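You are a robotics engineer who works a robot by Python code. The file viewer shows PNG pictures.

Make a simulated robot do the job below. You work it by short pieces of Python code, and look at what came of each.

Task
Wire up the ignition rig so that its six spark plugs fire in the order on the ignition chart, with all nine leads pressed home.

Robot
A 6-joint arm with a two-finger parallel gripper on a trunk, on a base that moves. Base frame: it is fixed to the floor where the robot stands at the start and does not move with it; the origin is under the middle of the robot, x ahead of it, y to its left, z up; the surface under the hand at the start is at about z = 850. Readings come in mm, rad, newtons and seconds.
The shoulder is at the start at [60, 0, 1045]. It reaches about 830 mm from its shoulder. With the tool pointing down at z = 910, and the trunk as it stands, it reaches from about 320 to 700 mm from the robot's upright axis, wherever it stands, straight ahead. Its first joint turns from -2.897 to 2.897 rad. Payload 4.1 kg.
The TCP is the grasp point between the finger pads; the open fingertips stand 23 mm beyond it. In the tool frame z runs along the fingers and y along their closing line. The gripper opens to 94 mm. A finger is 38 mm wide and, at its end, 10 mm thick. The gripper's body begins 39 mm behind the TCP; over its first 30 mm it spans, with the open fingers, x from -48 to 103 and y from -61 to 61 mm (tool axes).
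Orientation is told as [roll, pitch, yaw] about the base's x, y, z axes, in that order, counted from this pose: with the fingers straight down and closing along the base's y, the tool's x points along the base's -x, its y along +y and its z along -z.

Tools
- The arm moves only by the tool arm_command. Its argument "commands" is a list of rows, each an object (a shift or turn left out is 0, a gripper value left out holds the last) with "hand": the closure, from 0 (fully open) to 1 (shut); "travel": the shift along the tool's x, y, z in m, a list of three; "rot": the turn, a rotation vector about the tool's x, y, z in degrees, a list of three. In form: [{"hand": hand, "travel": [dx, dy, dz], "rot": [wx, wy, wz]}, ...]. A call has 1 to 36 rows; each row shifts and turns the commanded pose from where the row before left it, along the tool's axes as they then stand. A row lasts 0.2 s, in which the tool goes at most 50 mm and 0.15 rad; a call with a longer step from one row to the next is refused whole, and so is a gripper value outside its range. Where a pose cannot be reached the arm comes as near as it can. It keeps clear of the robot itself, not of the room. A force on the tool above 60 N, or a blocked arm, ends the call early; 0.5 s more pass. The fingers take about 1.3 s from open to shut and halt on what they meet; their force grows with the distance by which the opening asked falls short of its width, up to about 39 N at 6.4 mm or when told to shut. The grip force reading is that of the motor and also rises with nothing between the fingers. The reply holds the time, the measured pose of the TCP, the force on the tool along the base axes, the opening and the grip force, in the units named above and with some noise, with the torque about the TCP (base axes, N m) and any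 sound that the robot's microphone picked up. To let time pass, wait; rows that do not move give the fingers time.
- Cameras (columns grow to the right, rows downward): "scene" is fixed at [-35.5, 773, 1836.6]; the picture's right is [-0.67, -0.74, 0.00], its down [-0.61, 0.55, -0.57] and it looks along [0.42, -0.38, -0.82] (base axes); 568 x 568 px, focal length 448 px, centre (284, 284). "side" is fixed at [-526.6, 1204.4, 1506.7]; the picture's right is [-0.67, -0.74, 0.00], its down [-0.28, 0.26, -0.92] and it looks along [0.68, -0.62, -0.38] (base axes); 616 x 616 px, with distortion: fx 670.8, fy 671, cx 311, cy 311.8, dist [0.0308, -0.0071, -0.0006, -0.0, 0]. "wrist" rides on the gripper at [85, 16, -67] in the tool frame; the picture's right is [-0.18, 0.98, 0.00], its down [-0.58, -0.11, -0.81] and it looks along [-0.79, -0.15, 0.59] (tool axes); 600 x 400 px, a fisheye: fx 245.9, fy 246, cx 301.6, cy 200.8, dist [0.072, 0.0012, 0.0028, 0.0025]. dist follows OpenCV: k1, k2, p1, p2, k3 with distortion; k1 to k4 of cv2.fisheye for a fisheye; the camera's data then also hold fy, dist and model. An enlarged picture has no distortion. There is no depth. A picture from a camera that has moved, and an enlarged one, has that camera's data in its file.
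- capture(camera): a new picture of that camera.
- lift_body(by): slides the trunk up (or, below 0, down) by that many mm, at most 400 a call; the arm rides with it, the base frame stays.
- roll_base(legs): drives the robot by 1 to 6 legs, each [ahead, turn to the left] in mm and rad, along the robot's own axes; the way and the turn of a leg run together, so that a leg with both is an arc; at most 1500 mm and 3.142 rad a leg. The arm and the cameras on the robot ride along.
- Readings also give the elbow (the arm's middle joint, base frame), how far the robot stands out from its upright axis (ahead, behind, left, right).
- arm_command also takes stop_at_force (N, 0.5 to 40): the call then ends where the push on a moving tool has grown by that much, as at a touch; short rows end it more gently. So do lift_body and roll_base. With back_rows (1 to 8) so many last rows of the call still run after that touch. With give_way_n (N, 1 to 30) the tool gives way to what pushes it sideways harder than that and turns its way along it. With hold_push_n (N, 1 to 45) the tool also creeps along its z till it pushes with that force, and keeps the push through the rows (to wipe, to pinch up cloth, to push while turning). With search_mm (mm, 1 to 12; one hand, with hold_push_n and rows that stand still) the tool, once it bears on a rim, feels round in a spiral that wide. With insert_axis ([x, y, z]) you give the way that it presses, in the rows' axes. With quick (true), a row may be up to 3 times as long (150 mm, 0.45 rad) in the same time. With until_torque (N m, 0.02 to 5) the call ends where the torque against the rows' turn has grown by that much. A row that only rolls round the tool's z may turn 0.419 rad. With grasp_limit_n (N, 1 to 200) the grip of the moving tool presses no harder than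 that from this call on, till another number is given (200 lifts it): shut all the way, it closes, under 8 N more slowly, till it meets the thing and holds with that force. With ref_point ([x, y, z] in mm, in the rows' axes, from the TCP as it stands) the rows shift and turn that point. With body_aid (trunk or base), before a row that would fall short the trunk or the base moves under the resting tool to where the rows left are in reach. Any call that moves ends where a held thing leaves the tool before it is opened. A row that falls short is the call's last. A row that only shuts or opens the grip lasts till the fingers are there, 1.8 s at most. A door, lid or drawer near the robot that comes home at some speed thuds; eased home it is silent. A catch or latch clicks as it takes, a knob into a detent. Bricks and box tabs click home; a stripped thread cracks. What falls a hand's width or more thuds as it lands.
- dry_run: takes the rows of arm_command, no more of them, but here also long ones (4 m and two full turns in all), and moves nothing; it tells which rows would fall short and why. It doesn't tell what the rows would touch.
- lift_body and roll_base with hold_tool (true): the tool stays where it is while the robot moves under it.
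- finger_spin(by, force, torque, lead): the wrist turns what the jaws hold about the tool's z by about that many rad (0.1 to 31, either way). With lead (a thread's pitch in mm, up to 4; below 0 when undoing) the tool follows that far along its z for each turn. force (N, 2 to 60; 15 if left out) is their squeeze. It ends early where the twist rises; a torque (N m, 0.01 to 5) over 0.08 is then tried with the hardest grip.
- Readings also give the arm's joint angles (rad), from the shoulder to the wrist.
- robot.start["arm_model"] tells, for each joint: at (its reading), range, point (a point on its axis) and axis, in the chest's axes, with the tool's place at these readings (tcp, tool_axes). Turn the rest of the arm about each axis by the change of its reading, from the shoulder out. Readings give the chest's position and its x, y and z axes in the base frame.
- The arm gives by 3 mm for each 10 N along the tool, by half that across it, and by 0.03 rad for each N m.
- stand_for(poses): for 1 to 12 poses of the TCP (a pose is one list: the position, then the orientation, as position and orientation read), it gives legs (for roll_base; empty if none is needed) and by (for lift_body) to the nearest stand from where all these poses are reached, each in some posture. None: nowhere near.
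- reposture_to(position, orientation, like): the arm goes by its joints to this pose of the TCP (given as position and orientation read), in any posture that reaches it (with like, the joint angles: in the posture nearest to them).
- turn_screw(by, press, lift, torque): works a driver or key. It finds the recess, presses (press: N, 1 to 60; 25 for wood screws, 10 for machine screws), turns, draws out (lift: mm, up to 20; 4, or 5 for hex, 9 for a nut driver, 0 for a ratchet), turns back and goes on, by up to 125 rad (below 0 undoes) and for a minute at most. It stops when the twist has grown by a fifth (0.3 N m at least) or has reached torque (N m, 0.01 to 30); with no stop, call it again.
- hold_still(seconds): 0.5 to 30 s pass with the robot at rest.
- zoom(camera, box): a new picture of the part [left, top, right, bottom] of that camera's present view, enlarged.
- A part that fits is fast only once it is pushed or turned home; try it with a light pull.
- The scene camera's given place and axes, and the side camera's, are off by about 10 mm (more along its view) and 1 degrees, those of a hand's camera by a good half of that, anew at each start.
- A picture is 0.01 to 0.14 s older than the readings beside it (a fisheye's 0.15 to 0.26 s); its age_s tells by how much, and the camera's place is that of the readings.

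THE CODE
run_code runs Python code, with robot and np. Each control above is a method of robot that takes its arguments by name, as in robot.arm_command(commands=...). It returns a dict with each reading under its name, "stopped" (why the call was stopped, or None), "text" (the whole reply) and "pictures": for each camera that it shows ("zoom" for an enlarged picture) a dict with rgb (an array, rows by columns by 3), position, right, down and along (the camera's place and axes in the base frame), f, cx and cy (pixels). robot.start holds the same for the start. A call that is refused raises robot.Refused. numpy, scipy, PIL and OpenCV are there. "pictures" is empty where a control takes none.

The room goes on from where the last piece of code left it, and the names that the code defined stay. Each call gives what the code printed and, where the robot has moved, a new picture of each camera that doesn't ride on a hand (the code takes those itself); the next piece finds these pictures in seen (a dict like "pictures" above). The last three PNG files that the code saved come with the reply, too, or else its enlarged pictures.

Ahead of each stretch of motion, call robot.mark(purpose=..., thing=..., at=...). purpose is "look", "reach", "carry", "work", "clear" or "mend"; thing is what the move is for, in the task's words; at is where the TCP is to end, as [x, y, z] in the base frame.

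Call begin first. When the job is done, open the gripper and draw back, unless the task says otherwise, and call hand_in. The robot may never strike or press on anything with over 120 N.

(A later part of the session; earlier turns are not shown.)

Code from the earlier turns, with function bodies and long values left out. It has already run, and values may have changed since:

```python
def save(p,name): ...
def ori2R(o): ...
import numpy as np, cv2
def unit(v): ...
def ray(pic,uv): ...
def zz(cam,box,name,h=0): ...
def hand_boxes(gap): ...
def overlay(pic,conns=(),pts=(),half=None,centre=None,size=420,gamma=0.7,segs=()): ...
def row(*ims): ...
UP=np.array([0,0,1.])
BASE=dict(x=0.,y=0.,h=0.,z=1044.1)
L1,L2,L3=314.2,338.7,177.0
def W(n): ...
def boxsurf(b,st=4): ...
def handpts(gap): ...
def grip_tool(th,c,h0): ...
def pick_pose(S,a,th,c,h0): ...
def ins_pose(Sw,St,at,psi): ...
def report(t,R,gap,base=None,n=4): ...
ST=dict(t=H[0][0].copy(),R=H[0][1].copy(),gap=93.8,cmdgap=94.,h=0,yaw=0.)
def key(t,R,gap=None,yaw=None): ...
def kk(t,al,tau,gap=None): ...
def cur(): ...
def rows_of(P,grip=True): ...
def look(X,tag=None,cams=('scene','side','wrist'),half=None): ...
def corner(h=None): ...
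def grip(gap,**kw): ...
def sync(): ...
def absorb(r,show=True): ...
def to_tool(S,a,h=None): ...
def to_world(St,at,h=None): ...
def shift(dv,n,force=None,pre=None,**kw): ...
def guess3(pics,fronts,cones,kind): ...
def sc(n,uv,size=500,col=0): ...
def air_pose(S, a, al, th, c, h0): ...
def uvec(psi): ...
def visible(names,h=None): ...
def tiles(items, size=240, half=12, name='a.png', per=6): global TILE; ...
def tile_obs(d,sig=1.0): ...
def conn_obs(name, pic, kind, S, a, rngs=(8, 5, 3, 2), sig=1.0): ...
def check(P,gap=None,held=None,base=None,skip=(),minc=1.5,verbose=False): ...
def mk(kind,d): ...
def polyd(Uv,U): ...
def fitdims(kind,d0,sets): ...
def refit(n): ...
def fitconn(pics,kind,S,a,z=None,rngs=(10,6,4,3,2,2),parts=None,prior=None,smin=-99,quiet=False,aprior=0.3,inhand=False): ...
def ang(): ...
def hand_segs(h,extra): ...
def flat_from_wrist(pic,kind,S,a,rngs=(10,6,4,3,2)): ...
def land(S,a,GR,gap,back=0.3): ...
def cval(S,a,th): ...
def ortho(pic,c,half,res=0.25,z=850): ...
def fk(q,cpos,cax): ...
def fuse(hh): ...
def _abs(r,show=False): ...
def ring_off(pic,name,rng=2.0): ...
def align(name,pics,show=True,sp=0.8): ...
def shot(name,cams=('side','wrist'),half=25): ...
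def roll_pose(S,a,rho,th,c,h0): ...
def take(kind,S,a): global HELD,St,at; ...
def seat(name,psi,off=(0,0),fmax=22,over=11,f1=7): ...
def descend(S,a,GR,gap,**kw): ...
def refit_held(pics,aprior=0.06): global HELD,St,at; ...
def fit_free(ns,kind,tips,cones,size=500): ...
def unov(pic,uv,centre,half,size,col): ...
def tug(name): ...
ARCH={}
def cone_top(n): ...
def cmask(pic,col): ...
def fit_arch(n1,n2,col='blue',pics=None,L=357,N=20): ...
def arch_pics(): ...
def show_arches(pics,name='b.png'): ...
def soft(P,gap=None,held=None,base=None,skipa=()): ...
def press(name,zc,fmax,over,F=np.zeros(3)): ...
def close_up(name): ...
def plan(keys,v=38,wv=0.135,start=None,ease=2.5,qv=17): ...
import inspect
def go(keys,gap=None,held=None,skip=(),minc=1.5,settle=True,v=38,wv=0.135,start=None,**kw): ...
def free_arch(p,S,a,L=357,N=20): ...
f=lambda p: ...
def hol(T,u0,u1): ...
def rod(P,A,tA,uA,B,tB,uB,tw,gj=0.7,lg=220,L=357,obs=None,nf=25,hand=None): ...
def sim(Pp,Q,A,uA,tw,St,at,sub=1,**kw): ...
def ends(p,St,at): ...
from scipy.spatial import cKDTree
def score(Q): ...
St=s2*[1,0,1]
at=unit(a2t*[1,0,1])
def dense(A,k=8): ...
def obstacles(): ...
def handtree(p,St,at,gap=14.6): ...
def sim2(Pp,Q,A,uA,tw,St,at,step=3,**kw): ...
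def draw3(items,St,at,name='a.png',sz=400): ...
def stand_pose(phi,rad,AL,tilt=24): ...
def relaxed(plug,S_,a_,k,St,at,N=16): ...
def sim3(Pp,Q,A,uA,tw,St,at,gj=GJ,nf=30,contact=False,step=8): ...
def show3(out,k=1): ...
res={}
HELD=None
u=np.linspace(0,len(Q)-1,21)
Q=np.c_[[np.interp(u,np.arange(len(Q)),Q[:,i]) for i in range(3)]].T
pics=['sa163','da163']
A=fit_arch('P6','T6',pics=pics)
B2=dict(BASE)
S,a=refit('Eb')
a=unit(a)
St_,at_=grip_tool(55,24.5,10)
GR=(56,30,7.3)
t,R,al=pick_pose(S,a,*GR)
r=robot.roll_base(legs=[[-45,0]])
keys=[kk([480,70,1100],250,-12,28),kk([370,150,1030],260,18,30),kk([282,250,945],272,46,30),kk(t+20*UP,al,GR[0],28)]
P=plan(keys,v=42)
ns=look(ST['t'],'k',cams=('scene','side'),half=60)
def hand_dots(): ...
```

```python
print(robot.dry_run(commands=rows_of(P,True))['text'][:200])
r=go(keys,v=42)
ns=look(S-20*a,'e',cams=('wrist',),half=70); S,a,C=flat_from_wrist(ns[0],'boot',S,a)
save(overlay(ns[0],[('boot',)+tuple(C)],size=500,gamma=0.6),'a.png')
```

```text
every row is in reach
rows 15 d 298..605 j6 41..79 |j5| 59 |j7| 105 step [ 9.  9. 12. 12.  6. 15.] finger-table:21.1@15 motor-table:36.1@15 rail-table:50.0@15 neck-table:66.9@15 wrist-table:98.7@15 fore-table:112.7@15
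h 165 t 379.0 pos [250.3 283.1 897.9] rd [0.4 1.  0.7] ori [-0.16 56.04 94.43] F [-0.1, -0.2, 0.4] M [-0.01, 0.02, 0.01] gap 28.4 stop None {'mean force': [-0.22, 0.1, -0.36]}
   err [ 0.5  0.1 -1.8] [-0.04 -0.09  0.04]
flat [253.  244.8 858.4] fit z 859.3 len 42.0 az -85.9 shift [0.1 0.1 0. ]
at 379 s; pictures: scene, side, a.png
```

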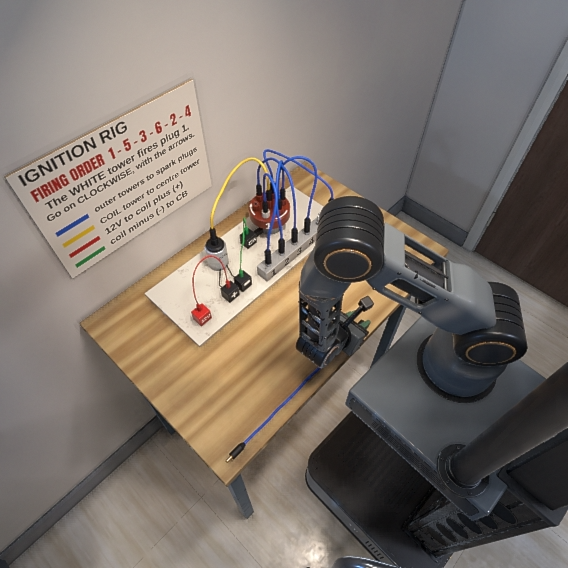

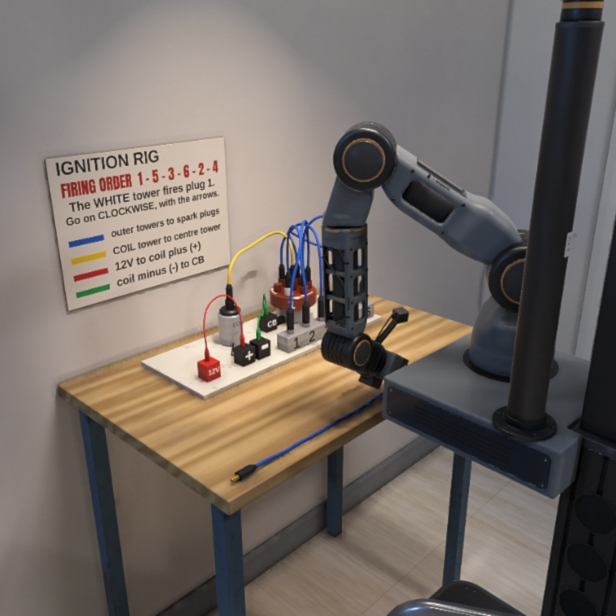

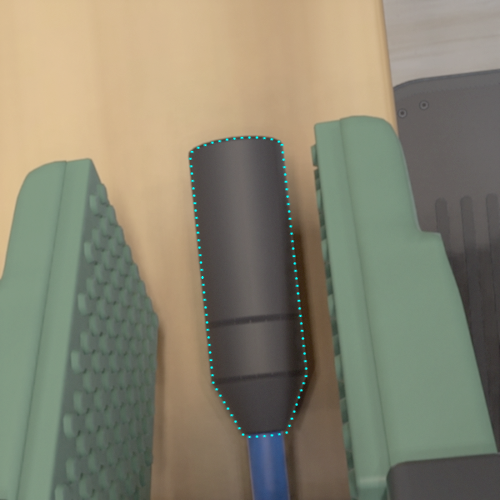

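```python
descend(S,a,GR,25); take('boot',S,a); print(St,at)
PSI=201
th,Rh=ins_pose(W('P5')+9*UP,St,at,PSI); print(th)
t0=ST['t'].copy(); al0,ta0=ang()
keysA=[kk(t0+[3,-4,22],al0,ta0-3),kk([315,215,965],258,24),kk([400,135,1003],230,-12),kk([455,105,1008],212,-29)]
keysB=[kk(th+[-24,-7,13],PSI+1,-34),key(th,Rh)]
P=plan(keysA+keysB,v=34); ok=check(P,gap=16.2,held=HELD,skip=[('held','table'),('finger','table')],verbose=True); soft(P,16.2,HELD); assert ok
robot.mark(purpose='carry',thing='boot of the lead to spark plug 5',at=[float(x) for x in th])
r=go(keysA,gap=16.2,held=HELD,skip=[('held','table'),('finger','table')],v=34)
ns=look(to_world(St,at)[0]-15*to_world(St,at)[1],'f',half=45); 
Sg,ag=fitconn(ns,'boot',*to_world(St,at),rngs=(5,4,3,2),inhand=True,aprior=0.06)
save(row(*[overlay(n,[('boot',Sg,ag)],size=400) for n in ns]),'a.png')
```

```text
rows 6 d 323..333 j6 54..55 |j5| 57 |j7| 4 step [0. 1. 1. 0. 0. 0.] finger-table:1.1@6 motor-table:16.1@6 rail-table:30.0@6 neck-table:46.9@6 wrist-table:78.7@6 fore-table:92.7@6
h 166 t 380.8 pos [250.1 283.1 879.8] rd [0.6 0.9 1.1] ori [ 0.09 56.09 94.1 ] F [-0.2, 0.6, -0.6] M [-0.01, -0.02, 0.01] gap 25.2 stop None {'mean force': [-0.22, 0.4, -0.09]}
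   err [-0.2 -0.1  0.1] [-0.1   0.04 -0.03]
corner [250.6 274.6 851.2] c,h0,y (np.float64(29.9), np.float64(7.2), np.float64(-0.2))
h 167 t 381.8 pos [250.1 283.2 879.8] rd [0.6 0.9 1. ] ori [ 0.09 56.09 94.1 ] F [0.6, 1.0, 0.6] M [0.02, 0.0, 0.0] gap 16.3 stop None {'mean force': [0.08, 0.03, 0.03]}
[ 3.639  0.    43.819] [0.558 0.    0.83 ]
[519.175 112.063 985.874]
[[ 250.  283.  880.  -37.   52.  131.  -57.   54.    4.]
 [ 251.  282.  888.  -36.   50.  133.  -57.   53.    3.]
 [ 255.  276.  908.  -34.   44.  136.  -58.   51.    0.]
 [ 268.  262.  929.  -27.   36.  139.  -58.   47.   -7.]
 [ 283.  247.  943.  -19.   30.  139.  -55.   43.  -14.]
 [ 297.  232.  954.  -12.   26.  138.  -50.   40.  -23.]
 [ 312.  218.  963.   -5.   24.  136.  -42.   37.  -33.]
 [ 326.  204.  972.    1.   22.  134.  -33.   34.  -44.]
 [ 340.  189.  980.    7.   21.  132.  -23.   33.  -55.]
 [ 354.  175.  988.   12.   21.  129.  -12.   33.  -65.]
 [ 368.  162.  994.   16.   21.  126.   -1.   33.  -74.]
 [ 382.  149.  999.   20.   22.  124.    9.   33.  -82.]
 [ 397.  137. 1002.   24.   23.  121.   19.   34.  -88.]
 [ 412.  126. 1005.   27.   24.  119.   29.   34.  -94.]
 [ 428.  114. 1007.   29.   26.  118.   38.   34.  -99.]
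 [ 445.  106. 1008.   30.   28.  116.   48.   33. -103.]
 [ 466.  105. 1007.   30.   29.  115.   58.   30. -106.]
 [ 494.  105.  999.   28.   32.  112.   67.   27. -107.]
 [ 512.  109.  990.   26.   35.  109.   67.   25. -105.]
 [ 519.  112.  986.   26.   37.  108.   67.   25. -104.]]
rows 19 d 296..442 j6 25..54 |j5| 67 |j7| 107 step [ 7.  8.  3. 11.  4. 11.] held-table:-0.1@0 finger-table:1.1@0 held-P5:9.6@19 motor-table:16.0@0 finger-c_P6:21.4@19 finger-P5:26.3@19
   soft: P4T4-motor:22@19 P6T6-finger:26@19 P4T4-finger:27@19 P4T4-rail:28@19 P4T4-held:38@19 P6T6-held:38@18 P4T4-neck:46@19
rows 17 d 295..408 j6 32..54 |j5| 58 |j7| 104 step [ 7.  8.  3. 11.  4. 11.] held-table:-0.1@0 finger-table:1.1@0 motor-table:16.0@0 rail-table:29.9@0 neck-table:46.8@0 held-P5:62.9@17
h 168 t 385.9 pos [ 455.1  105.  1008.4] rd [ 1.2  0.8 -0.1] ori [ -0.18 -28.92  32.03] F [0.3, 0.2, -0.5] M [-0.05, 0.0, 0.0] gap 16.3 stop None {'mean force': [0.14, -0.06, -0.75]}
   err [ 0.1 -0.   0.4] [-0.18 -0.02 -0.06]
boot S [471.1 114.3 966.7] a [-0.078 -0.059 -0.995] az 217.1 n [42, 73, 147] med 0.11 ('tool', array([ 3.956, -0.423, 45.428]), array([ 0.566, -0.006,  0.824]))
at 386 s; pictures: scene, side, a.png
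```

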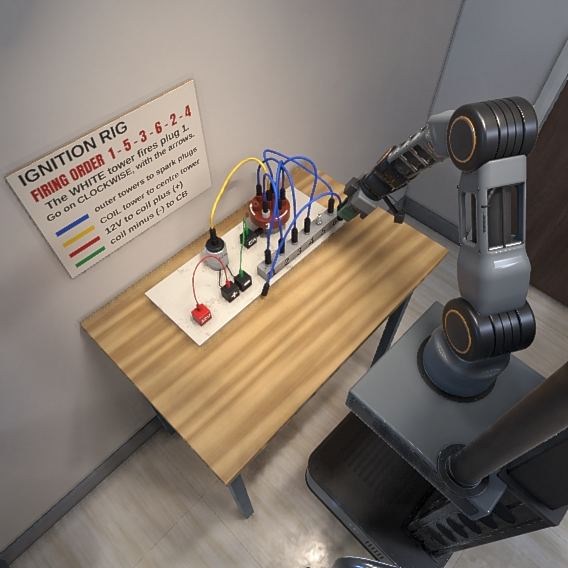

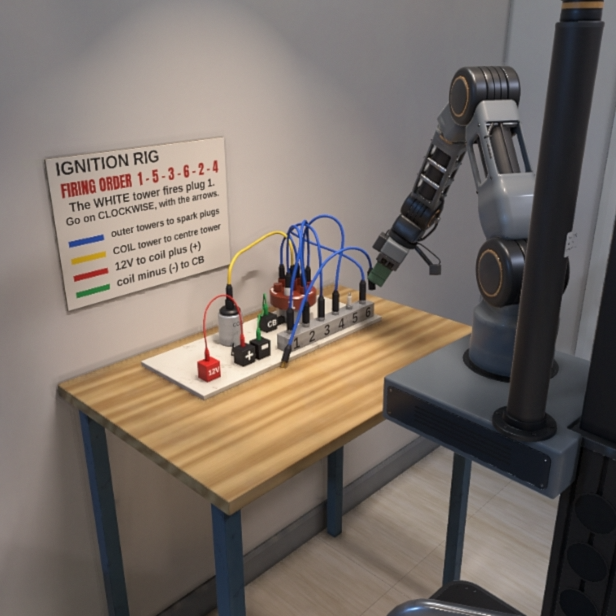

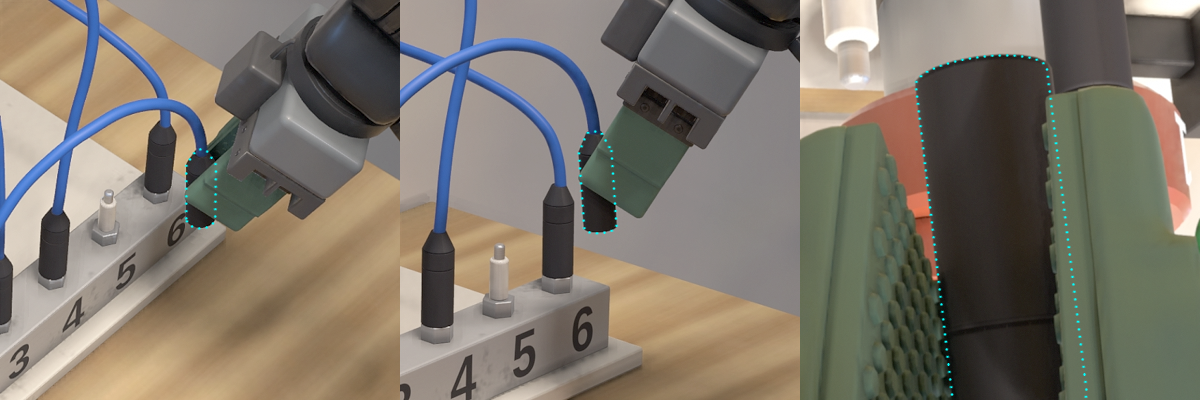

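```python
s2,a2t=to_tool(Sg,ag); St=s2*[1,0,1]; at=unit(a2t*[1,0,1]); HELD=('boot',St,at)
ns=look(np.array([480,370,880.]),'e',cams=('scene','side'),half=45)
save(row(*[overlay(n,[],size=500) for n in ns]),'a.png')
```

```text
at 386 s; pictures: a.png
```

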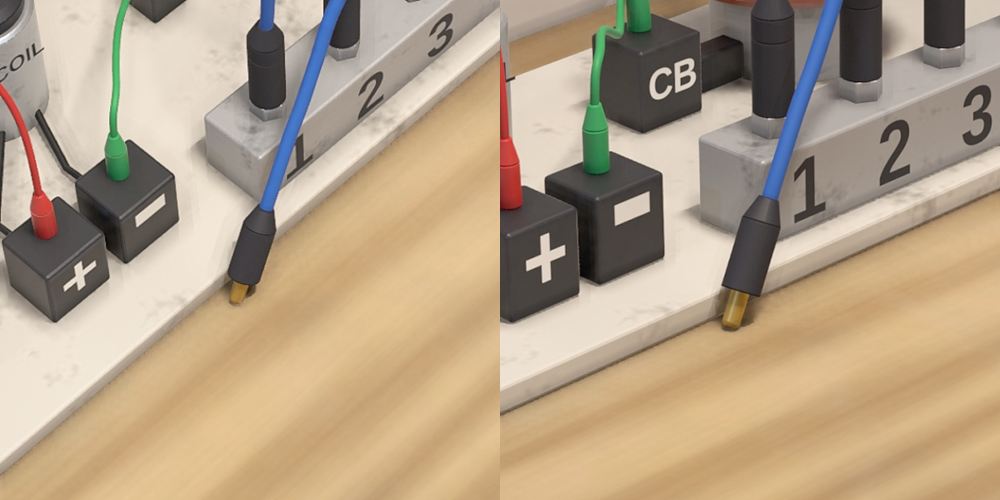

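```python
PSI=203; th,Rh=ins_pose(W('P5')+9*UP,St,at,PSI)
r=go([kk(th+[-24,-5,11],PSI+2,-34),key(th,Rh)],gap=16.2,held=HELD,v=16)
ns=look(W('P5')+10*UP); d=align('P5',ns)
```

```text
rows 7 d 408..443 j6 27..32 |j5| 67 |j7| 108 step [1. 2. 2. 5. 1. 2.] held-P5:9.6@7 finger-c_P6:21.0@7 finger-P5:27.8@7 finger-c_P4:28.9@7 finger-P6:31.6@7 held-c_P6:32.5@5
h 169 t 387.7 pos [519.3 110.2 986.9] rd [1.  0.4 0.1] ori [  0.62 -34.77  22.6 ] F [-0.1, 0.0, 0.2] M [-0.02, 0.01, -0.02] gap 16.3 stop None {'mean force': [0.24, 0.5, -0.12]}
   err [ 0.7 -0.7 -0.3] [ 0.58 -0.08 -0.05]
sc169 hole mm [-0.24  1.46] tip mm [ 0.41 -0.38]
si169 hole mm [-0.27 -0.09] tip mm [ 0.32 -1.23]
wr169 hole mm [-0.04  0.82] tip mm [-0.39  0.1 ]
hole_eff - W [ 0.09  0.74 -0.05]  move [-0.72  1.1  -8.86]
at 388 s; pictures: scene, side, a.png
```

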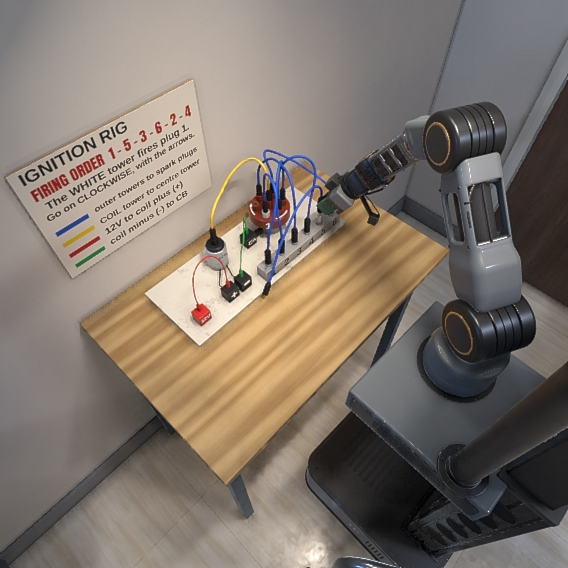

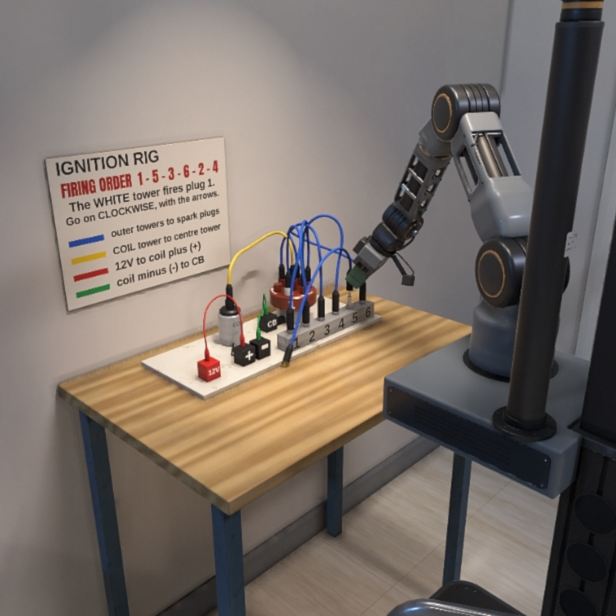

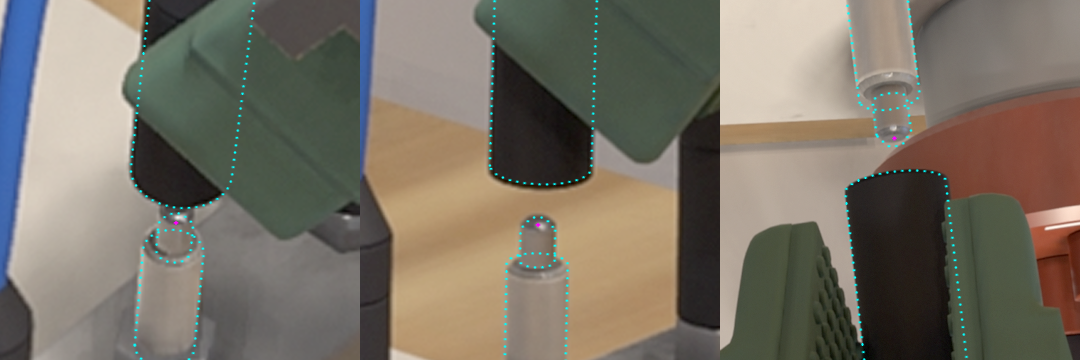

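```python
ok=seat('P5',PSI,off=(0.15,0.6),fmax=23.5,over=10,f1=13); print(ok); close_up('P5')
```

```text
h 170 t 390.0 pos [518.6 111.3 961.7] rd [1.  0.5 0.4] ori [ -0.43 -34.68  23.23] F [2.6, -0.2, 4.1] M [0.03, -0.16, -0.02] gap 16.3 stop None {}
   err [-0.1 -0.3  3.7] [-0.25 -0.33 -0.01]
   S [539.5 119.9 922.1]
h 171 t 392.2 pos [519.1 111.  948.4] rd [2.  0.5 1.1] ori [ -0.47 -35.03  23.22] F [0.7, 1.1, 14.9] M [0.09, -0.24, 0.0] gap 16.3 stop None {'heard': 'snap'}
   S [540.2 119.7 908.9] seat z target 909.3
True
at 392 s; pictures: scene, side, a.png
```

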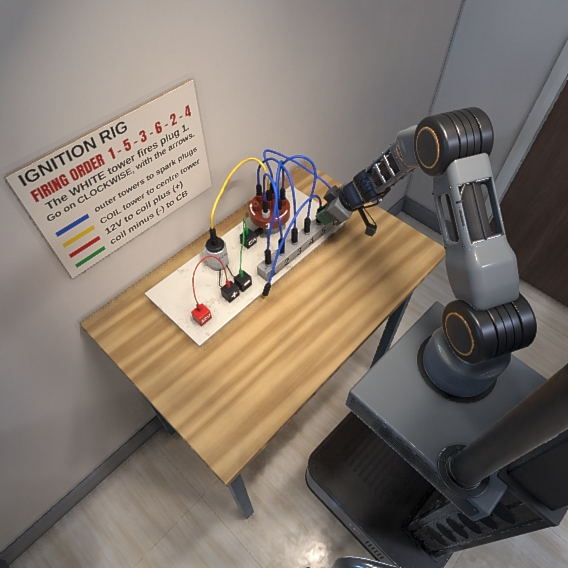

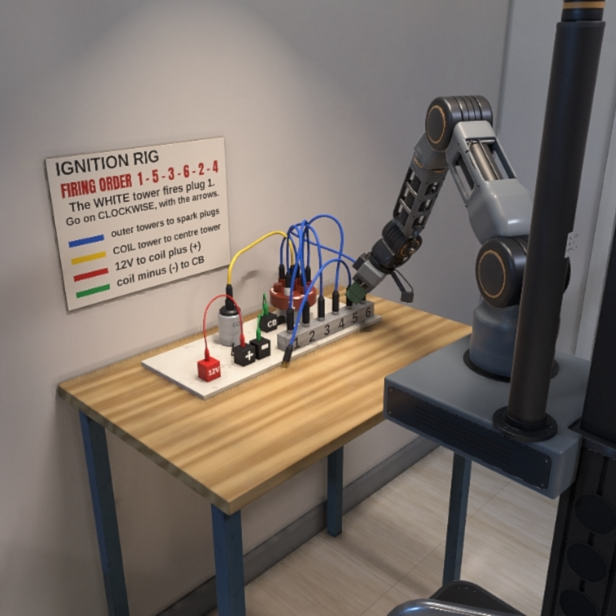

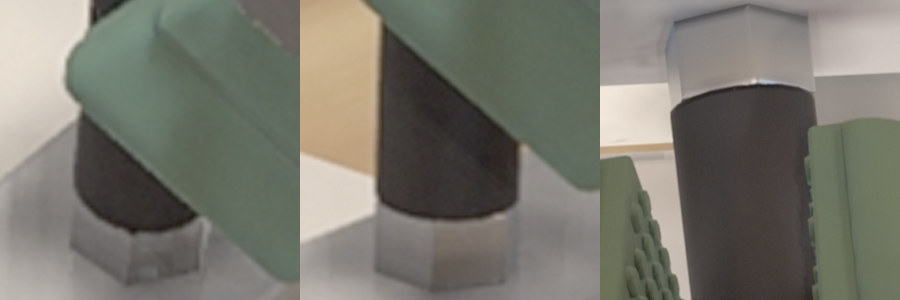

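```python
tug('P5'); HELD=None
robot.mark(purpose='clear',thing='boot on spark plug 5',at=[float(x) for x in ST['t']+45*uvec(203)+20*UP])
grip(25)
ns=look(np.array([480,370,880.]),'e',cams=('scene','side'),half=45)
save(row(*[overlay(n,[],size=500) for n in ns]),'a.png')
```

```text
h 172 t 393.5 pos [519.6 111.3 949.2] rd [1.8 0.3 0.5] ori [ -0.33 -34.48  23.11] F [2.0, 0.3, -0.1] M [0.06, -0.1, -0.02] gap 16.3 stop None {'mean force': [3.06, 0.78, -0.15]}
h 173 t 394.4 pos [520.2 111.5 949.5] rd [1.4 0.2 0.4] ori [ -0.29 -34.14  23.06] F [2.0, -1.3, -5.7] M [-0.06, 0.02, -0.03] gap 16.3 stop None {'mean force': [2.05, -1.34, -4.83]}
   rose 0.8
h 174 t 395.6 pos [519.6 111.8 948.7] rd [ 0.7 -0.2 -0.2] ori [ -0.21 -34.2   23.15] F [-0.4, -1.1, -0.7] M [0.03, 0.0, 0.0] gap 25.5 stop None {'mean force': [-0.48, 0.04, -0.39]}
at 396 s; pictures: scene, side, a.png
```

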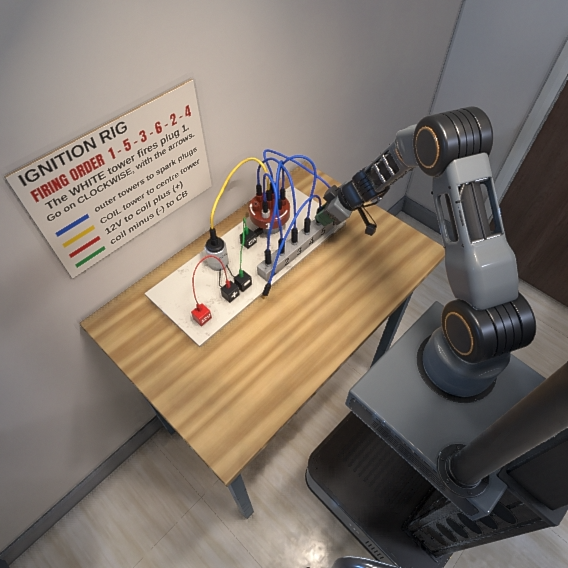

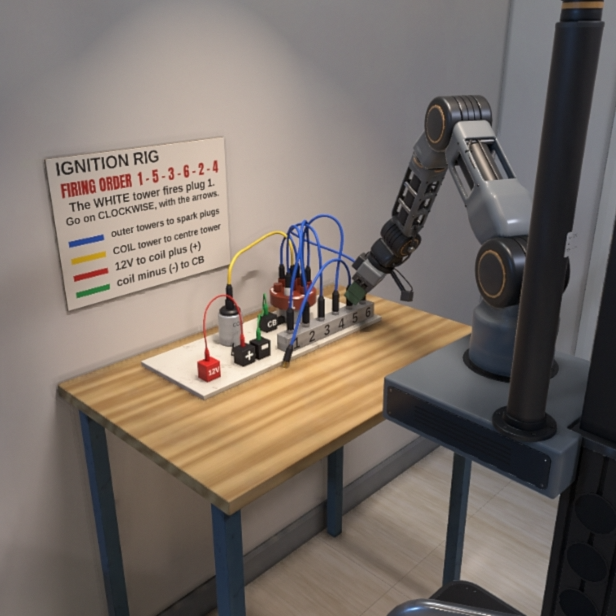

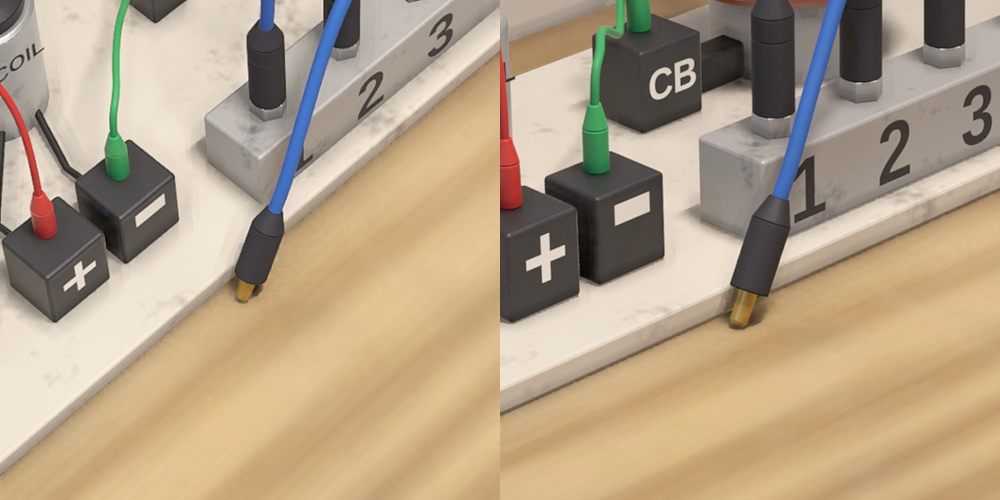

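```python
S,a=fit_free(ns,'ht',[(242,302),(737,327)],[(276,211),(779,199)]); ns0=ns
save(row(*[overlay(n,[('ht',S,a)],size=400) for n in ns]),'a.png')
print('phi',np.degrees(np.arctan2(*(S-W('P5'))[1::-1]))%360)
ARCH[('P5','free')]=free_arch('P5',S,a); print(ARCH[('P5','free')][::2].round(0))
GR=(55,24.5,10)
for AL in (110,125,140,155,170):
    t,R,U=air_pose(S,a,AL,*GR); print(AL,np.degrees(key(t,R)[3:6]).round(0),end=''); report(t,R,30,n=4); report(t+34*U+12*UP,R,36,n=2); soft([key(t,R,30)])
```

```text
Traceback (most recent call last):
  File "code180", line 1, in <module>
    S,a=fit_free(ns,'ht',[(242,302),(737,327)],[(276,211),(779,199)]); ns0=ns
        ~~~~~~~~^^^^^^^^^^^^^^^^^^^^^^^^^^^^^^^^^^^^^^^^^^^^^^^^^^^^^
  File "code68", line 3, in fit_free
    S,a=guess3(ns,[sc(n,uv,size,i) for i,(n,uv) in enumerate(zip(ns,tips))],[sc(n,uv,size,i) for i,(n,uv) in enumerate(zip(ns,cones))],kind)
        ~~~~~~^^^^^^^^^^^^^^^^^^^^^^^^^^^^^^^^^^^^^^^^^^^^^^^^^^^^^^^^^^^^^^^^^^^^^^^^^^^^^^^^^^^^^^^^^^^^^^^^^^^^^^^^^^^^^^^^^^^^^^^^^^^^^^
  File "code30", line 3, in guess3
    p=T(*zip(pics,fronts)); q=T(*zip(pics,cones)); a=unit(p-q); print('len',np.linalg.norm(p-q).round(1)); return p-a*KIND[kind]['tip'],a
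TypeError: 'numpy.ndarray' object is not callable
at 396 s; pictures: none, as the robot has not moved
```

```python
def T(*obs):
    A_=np.zeros((3,3)); b_=np.zeros(3)
    for p,uv in obs:
        o,d_=ray(p,uv); d_=unit(d_); M_=np.eye(3)-np.outer(d_,d_); A_+=M_; b_+=M_@o
    return np.linalg.solve(A_,b_)
S,a=fit_free(ns,'ht',[(242,302),(737,327)],[(276,211),(779,199)]); ns0=ns
save(row(*[overlay(n,[('ht',S,a)],size=400) for n in ns]),'a.png')
print('phi',np.degrees(np.arctan2(*(S-W('P5'))[1::-1]))%360)
ARCH[('P5','free')]=free_arch('P5',S,a); print(ARCH[('P5','free')][::2].round(0))
GR=(55,24.5,10)
for AL in (110,125,140,155,170):
    t,R,U=air_pose(S,a,AL,*GR); print(AL,np.degrees(key(t,R)[3:6]).round(0),end=''); report(t,R,30,n=4); report(t+34*U+12*UP,R,36,n=2); soft([key(t,R,30)])
```

```text
len 52.3
ht S [478.6 372.2 863.3] a [-0.072  0.484 -0.872] az 98.5 n [81, 123] med 0.48 
phi 103.48456553495988
[[ 539.  120.  961.]
 [ 536.  130.  995.]
 [ 530.  153. 1021.]
 [ 522.  185. 1035.]
 [ 513.  219. 1036.]
 [ 504.  252. 1024.]
 [ 497.  280. 1004.]
 [ 491.  304.  979.]
 [ 487.  324.  950.]
 [ 483.  342.  919.]
 [ 481.  359.  887.]]
110 [  6.  -6. -71.] t [474. 372. 901.] d 454 q [-15.  45. 105. -15.  24. 101.] [(15.4, 'finger', 'board'), (16.3, 'finger', 'row'), (19.1, 'finger', 'MINUS'), (22.9, 'finger', 'table')]
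 t [462. 399. 929.] d 448 q [-19.  41. 106. -14.  27. 104.] [(25.3, 'finger', 'MINUS'), (31.2, 'finger', 'PLUS')]
   soft: P5free-motor:3@0 P5free-finger:12@0 P5free-rail:20@0 P1T1-motor:30@0 P5free-neck:37@0 V12PLUS-rail:40@0 P1T1-neck:41@0
125 [ 14.  -9. -57.] t [470. 369. 900.] d 422 q [-14.  43. 112. -26.  10.  97.] [(17.9, 'finger', 'board'), (18.1, 'finger', 'MINUS'), (18.5, 'finger', 'table'), (20.4, 'finger', 'row')]
 t [449. 392. 926.] d 406 q [-18.  38. 116. -27.  12. 102.] [(35.1, 'finger', 'MINUS'), (43.3, 'finger', 'PLUS')]
   soft: P5free-motor:4@0 P5free-finger:12@0 P5free-rail:20@0 P1T1-motor:34@0 P5free-neck:38@0 P1T1-neck:49@0 P1T1-rail:51@0
140 [ 21. -13. -45.] t [466. 366. 898.] d 397 q [ -12.   42.  118.  174.    4. -117.] [(14.2, 'finger', 'table'), (17.4, 'finger', 'board'), (18.7, 'finger', 'MINUS'), (24.7, 'finger', 'row')]
 t [439. 383. 922.] d 372 q [ -16.   36.  124. -166.    4. -134.] [(36.8, 'finger', 'table'), (44.8, 'finger', 'MINUS')]
   soft: P5free-motor:4@0 P5free-finger:12@0 P5free-rail:20@0 P5free-neck:38@0 P1T1-motor:38@0 P1T1-neck:57@0 P1T1-rail:58@0
155 [ 26. -17. -33.] t [464. 362. 896.] d 381 q [  -9.   43.  121.  153.   16. -111.] [(10.2, 'finger', 'table'), (14.0, 'finger', 'board'), (21.7, 'finger', 'row'), (22.5, 'finger', 'MINUS')]
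 t [432. 373. 916.] d 349 q [ -12.   37.  128.  160.   17. -115.] [(29.2, 'finger', 'table'), (49.9, 'finger', 'board')]
   soft: P5free-motor:4@0 P5free-finger:12@0 P5free-rail:20@0 P5free-neck:37@0 P1T1-motor:41@0 P1T1-rail:62@0 P1T1-neck:64@0
170 [ 31. -23. -23.] t [462. 358. 894.] d 374 q [  -5.   44.  123.  143.   27. -117.] [(6.8, 'finger', 'table'), (10.2, 'finger', 'board'), (17.8, 'finger', 'row'), (27.3, 'finger', 'MINUS')]
 t [429. 362. 911.] d 338 q [  -7.   39.  131.  147.   28. -120.] [(22.0, 'finger', 'table'), (45.0, 'finger', 'board')]
   soft: P5free-motor:4@0 P5free-finger:12@0 P5free-rail:20@0 P5free-neck:37@0 P1T1-motor:44@0 P1T1-rail:65@0 P2T2-motor:67@0
at 396 s; pictures: a.png
```

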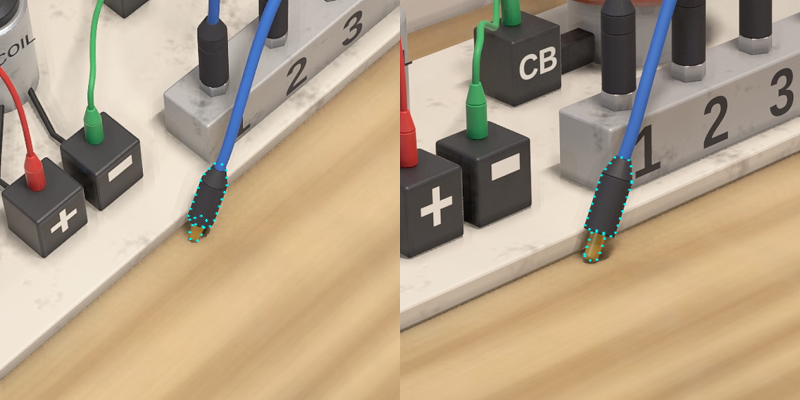

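```python
AL=120; St_,at_=grip_tool(*GR); PSI=119
th,Rh=ins_pose(W('T5')+20.5*UP,St_,at_,PSI); print(th)
TREES={k:cKDTree(dense(A_,6)) for k,A_ in ARCH.items() if k[1]!='free'}
HP={k:v[::2] for k,v in handpts(14.6).items()}; HP['held']=np.array([St_+s*at_+6*np.array([0,y,0]) for s in np.linspace(-36,14,10) for y in (-1,1)])
def sclear(t_,al_,ta_=-35):
    R_=ori2R(kk(t_,al_,ta_)[3:6]); o=[]
    for k,v in HP.items():
        X=v@R_.T+t_
        for n,tr in TREES.items():
            if n[0] in('P6','V12'): continue
            o.append((tr.query(X,distance_upper_bound=40)[0].min()-3.5,n[1],k))
    for n,tr in TREES.items(): o.append((tr.query(t_-L3*R_[:,2])[0]-48.5,n[1],'wrist'))
    return sorted(o)[:3]
for zt in (1170,1140,1120,1100,1080,1060,1040,1025,1010):
    bestc=None
    for al_ in (110,119):
        for dx in (-8,0,8,16,24):
            for dy in (0,8,16,26):
                c=sclear(np.r_[th[0]+dx,th[1]+dy,zt],al_); sc_=min(c[0][0],12)-0.06*np.hypot(dx,dy)-0.05*abs(al_-119)
                if bestc is None or sc_>bestc[0]: bestc=(sc_,dx,dy,al_,c)
    print(zt,bestc[1:4],[(round(float(x[0]),1),)+x[1:] for x in bestc[4]],'| straight',[(round(float(x[0]),1),)+x[1:] for x in sclear(np.r_[th[:2],zt],119)[:2]])
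```

```text
[ 659.357  253.541 1010.754]
1170 (0, 0, 119) [(162.4, 'T1', 'wrist'), (180.2, 'T2', 'wrist'), (198.1, 'T3', 'wrist')] | straight [(162.4, 'T1', 'wrist'), (180.2, 'T2', 'wrist')]
1140 (0, 0, 119) [(31.3, 'T3', 'held'), (34.4, 'T3', 'finger'), (35.2, 'T1', 'finger')] | straight [(31.3, 'T3', 'held'), (34.4, 'T3', 'finger')]
1120 (0, 0, 119) [(22.5, 'T3', 'finger'), (25.1, 'T1', 'finger'), (26.9, 'T1', 'rail')] | straight [(22.5, 'T3', 'finger'), (25.1, 'T1', 'finger')]
1100 (0, 0, 110) [(14.9, 'T1', 'rail'), (18.3, 'T3', 'finger'), (18.6, 'T1', 'finger')] | straight [(9.3, 'T1', 'rail'), (17.2, 'T3', 'finger')]
1080 (8, 0, 110) [(12.7, 'T1', 'rail'), (16.7, 'TC', 'cam'), (19.3, 'T3', 'finger')] | straight [(0.4, 'T1', 'rail'), (15.5, 'T1', 'finger')]
1060 (8, 26, 119) [(13.9, 'TC', 'cam'), (15.8, 'TC', 'finger'), (16.4, 'T1', 'rail')] | straight [(-1.7, 'T1', 'rail'), (13.5, 'T1', 'finger')]
1040 (16, 0, 119) [(3.0, 'TC', 'rail'), (3.3, 'T1', 'rail'), (5.4, 'TC', 'cam')] | straight [(-2.3, 'T1', 'rail'), (8.1, 'TC', 'rail')]
1025 (-8, 8, 110) [(1.6, 'T1', 'rail'), (1.7, 'TC', 'rail'), (3.5, 'TC', 'cam')] | straight [(-0.6, 'T1', 'rail'), (6.4, 'TC', 'rail')]
1010 (-8, 8, 119) [(3.8, 'T1', 'rail'), (7.5, 'TC', 'rail'), (7.9, 'T1', 'finger')] | straight [(-2.4, 'T1', 'rail'), (5.2, 'TC', 'rail')]
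at 396 s; pictures: none, as the robot has not moved
```

```python
t,R,U=air_pose(S,a,AL,*GR); kp=key(t+34*U+12*UP,R,36)
t0=ST['t'].copy(); al0,ta0=ang()
keys=[kk(t0+30*uvec(203)+10*UP,al0,ta0,25),kk([435,125,978],192,-14,30),kk([400,245,972],160,4,34),kk([412,372,945],126,-1,36),kp]
P=plan(keys,v=40); ok=check(P,verbose=True); w=soft(P)
assert ok and min(v[0] for v in w.values() if v[1]>1)>5
robot.mark(purpose='reach',thing='free end of the lead from plug 5',at=[float(x) for x in t])
r=go(keys,v=40)
ns=look(S-10*a,'e',half=40); 
S1,a1=fitconn([ns[2]]+ns0,'ht',S,a,rngs=(8,6,4,3,2))
save(row(*[overlay(n,[('ht',S1,a1)],size=400) for n in ns]),'a.png')
```

```text
[[ 520.  112.  949.   26.   42.  106.   76.   25. -116.]
 [ 511.  107.  952.   27.   41.  108.   76.   25. -117.]
 [ 488.  100.  960.   29.   38.  112.   77.   26. -120.]
 [ 463.  106.  970.   28.   33.  116.   65.   22. -106.]
 [ 453.  111.  974.   27.   31.  118.   51.   20.  -89.]
 [ 445.  116.  976.   25.   30.  118.   37.   20.  -72.]
 [ 438.  122.  978.   23.   29.  118.   23.   22.  -55.]
 [ 428.  134.  978.   20.   28.  119.   12.   24.  -38.]
 [ 419.  154.  977.   17.   28.  119.    4.   27.  -21.]
 [ 410.  179.  976.   13.   28.  120.    0.   31.   -8.]
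 [ 404.  206.  975.    9.   28.  120.    0.   34.    3.]
 [ 400.  235.  973.    5.   28.  120.    2.   36.   13.]
 [ 400.  264.  970.    1.   28.  120.    3.   35.   24.]
 [ 402.  294.  966.   -3.   29.  120.    4.   34.   35.]
 [ 404.  323.  960.   -7.   30.  119.    3.   32.   48.]
 [ 407.  351.  953.  -12.   32.  117.    1.   31.   61.]
 [ 414.  376.  943.  -16.   35.  115.   -3.   30.   76.]
 [ 434.  389.  934.  -18.   37.  114.   -9.   23.   87.]
 [ 448.  394.  929.  -18.   38.  113.  -17.   18.   97.]
 [ 453.  395.  927.  -18.   39.  113.  -21.   17.  101.]]
rows 19 d 389..447 j6 17..36 |j5| 77 |j7| 120 step [ 4.  5.  4. 14.  7. 17.] finger-c_P5:3.8@0 finger-P5:7.0@0 finger-c_P6:12.9@1 finger-c_P4:17.5@0 finger-row:18.9@0 finger-P6:19.0@1
   soft: P5free-motor:10@0 P5free-finger:10@0 P6T6-finger:18@1 P6T6-rail:19@0 P5free-rail:23@0 P4T4-finger:27@0 P4T4-motor:30@0
rows 19 d 389..447 j6 17..36 |j5| 77 |j7| 120 step [ 4.  5.  4. 14.  7. 17.] finger-c_P5:3.8@0 finger-P5:7.0@0 finger-c_P6:12.9@1 finger-c_P4:17.5@0 finger-row:18.9@0 finger-P6:19.0@1
h 175 t 400.4 pos [452.9 395.1 929.1] rd [ 1.8  0.1 -0.3] ori [ 11.88  -7.71 -61.66] F [0.0, 0.0, -0.5] M [-0.01, -0.01, -0.01] gap 36.1 stop None {'mean force': [0.09, 0.16, -0.15]}
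   err [-0.3  0.3  2. ] [ 0.09 -0.08 -0.04]
ht S [479.9 371.5 862.5] a [-0.04   0.469 -0.882] az 94.9 n [262, 78, 122] med 0.29
at 400 s; pictures: scene, side, a.png
```

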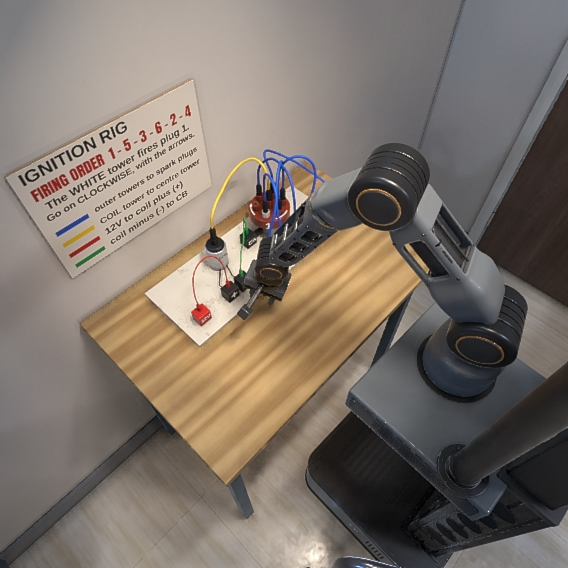

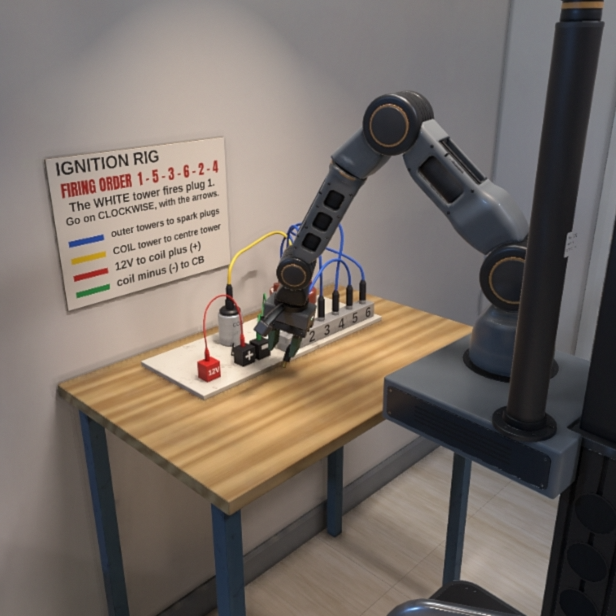

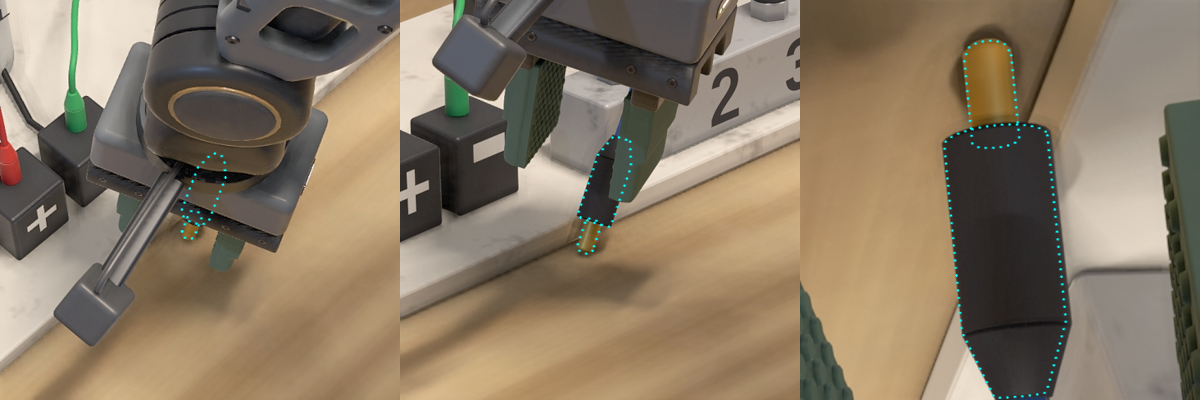

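```python
S=(S+2*S1)/3; a=unit(a+2*a1); t,R,U=air_pose(S,a,AL,*GR)
r=go([key(t,R,28)],v=14,stop_at_force=6)
take('ht',S,a); print(St,at,ang(),ST['t']); del ARCH[('P5','free')]
PSI=119; th,Rh=ins_pose(W('T5')+20.5*UP,St,at,PSI); ts,_=ins_pose(W('T5'),St,at,PSI)
t0=ST['t'].copy(); al0,ta0=ang()
keysA=[kk(t0+[-10,-8,40],120,ta0),kk([440,285,1065],122,-13),kk([468,195,1175],124,-26),kk([560,205,1200],122,-34),kk([645,245,1175],117,-35)]
keysB=[kk([667,259,1105],115,-35),kk([668,258,1055],117,-35),kk([662,255,1025],119,-35),key(th,Rh)]
P=plan(keysA+keysB+[key(ts,Rh)],v=36); print(check(P,gap=14.6,held=HELD,skip=[('held','table'),('held','T5')],verbose=True)); soft(P,14.6,HELD)
print([int(np.linalg.norm(ends(p,St,at)[0]-cone_top('P5'))) for p in P])
OBS=obstacles(); Q5,uA5=relaxed('P5',S,a,cur(),St,at)
out=sim3(P,Q5,cone_top('P5'),uA5,0,St,at,gj=1.4,step=5,nf=12); print(len(out),[int(np.degrees(o[1])) for o in out[::6]])
n_=len(out); draw3([out[int(n_*q)][:3] for q in (0.45,0.6,0.75,0.999)],St,at)
```

```text
rows 6 d 418..430 j6 13..17 |j5| 28 |j7| 105 step [1. 1. 1. 2. 1. 1.] finger-board:16.1@6 finger-row:18.5@6 finger-table:19.0@6 finger-MINUS:19.5@5 motor-c_P1:28.5@6 motor-P1:35.3@6
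h 176 t 402.9 pos [471.  369.8 899.3] rd [ 0.6  0.4 -0.5] ori [ 12.25  -8.88 -61.71] F [0.3, -0.2, -0.7] M [0.0, 0.0, -0.01] gap 28.1 stop None {'mean force': [-0.09, 0.05, 0.34]}
   err [-0.2 -0.3  0.1] [-0.08  0.27  0.23]
h 177 t 403.9 pos [471.1 369.9 899.4] rd [ 0.5  0.4 -0.7] ori [ 12.26  -8.89 -61.73] F [0.7, 0.6, 0.0] M [0.0, 0.02, -0.02] gap 14.1 stop None {'mean force': [-0.01, 0.15, 0.13]}
[ 3.313  0.    37.428] [0.572 0.    0.82 ] (np.float64(118.22223120660891), np.float64(-8.89444542501008)) [471.146 369.906 899.405]
[[ 471.  370.  899.  -15.   44.  110.  -27.   14.  104.]
 [ 470.  370.  904.  -15.   43.  110.  -24.   17.  100.]
 [ 467.  368.  916.  -15.   42.  107.  -19.   24.   95.]
 [ 460.  360.  945.  -15.   39.  107.  -16.   34.   90.]
 [ 453.  345.  977.  -14.   33.  110.  -16.   36.   88.]
 [ 447.  326. 1007.  -12.   28.  113.  -16.   38.   86.]
 [ 442.  306. 1036.  -10.   23.  114.  -17.   40.   83.]
 [ 440.  285. 1065.   -7.   18.  115.  -18.   43.   80.]
 [ 442.  262. 1093.   -5.   15.  115.  -19.   46.   77.]
 [ 446.  238. 1119.   -2.   12.  113.  -21.   48.   75.]
 [ 453.  214. 1145.    0.   10.  112.  -24.   49.   73.]
 [ 466.  195. 1172.    1.    9.  109.  -28.   51.   73.]
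 [ 497.  197. 1189.   -0.   13.  102.  -32.   53.   76.]
 [ 531.  201. 1197.   -1.   18.   94.  -35.   56.   78.]
 [ 567.  207. 1200.   -2.   25.   85.  -36.   59.   79.]
 [ 600.  220. 1195.   -4.   32.   74.  -36.   63.   80.]
 [ 630.  236. 1185.   -5.   40.   63.  -35.   67.   81.]
 [ 653.  250. 1162.   -6.   48.   54.  -35.   71.   82.]
 [ 664.  257. 1129.   -7.   53.   51.  -36.   70.   85.]
 [ 667.  259. 1093.   -7.   55.   52.  -37.   67.   87.]
 [ 668.  258. 1057.   -7.   57.   55.  -38.   62.   89.]
 [ 661.  255. 1022.   -7.   58.   60.  -40.   56.   91.]
 [ 659.  253.  999.   -6.   59.   61.  -42.   54.   93.]
 [ 659.  253.  990.   -6.   60.   61.  -42.   53.   94.]]
rows 23 d 411..618 j6 14..71 |j5| 42 |j7| 104 step [ 3.  8. 11.  5.  9.  5.] held-T5:-9.0@23 held-table:-0.8@0 held-board:1.2@0 held-cap:4.5@23 finger-c_T1:6.8@23 finger-T1:8.1@23
True
   soft: P1T1-rail:-0@21 COILTC-rail:5@21 COILTC-cam:9@20 P1T1-finger:10@23 P1T1-neck:14@22 COILTC-neck:16@23 COILTC-finger:17@21
[249, 248, 244, 235, 223, 211, 204, 201, 201, 204, 214, 230, 241, 249, 256, 262, 268, 265, 249, 228, 209, 189, 179, 177]
161 [2, 6, 9, 12, 17, 22, 27, 31, 34, 36, 38, 39, 36, 25, 8, -13, -35, -54, -69, -81, -89, -94, -98, -102, -107, -111, -114]
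at 404 s; pictures: scene, side, a.png
```

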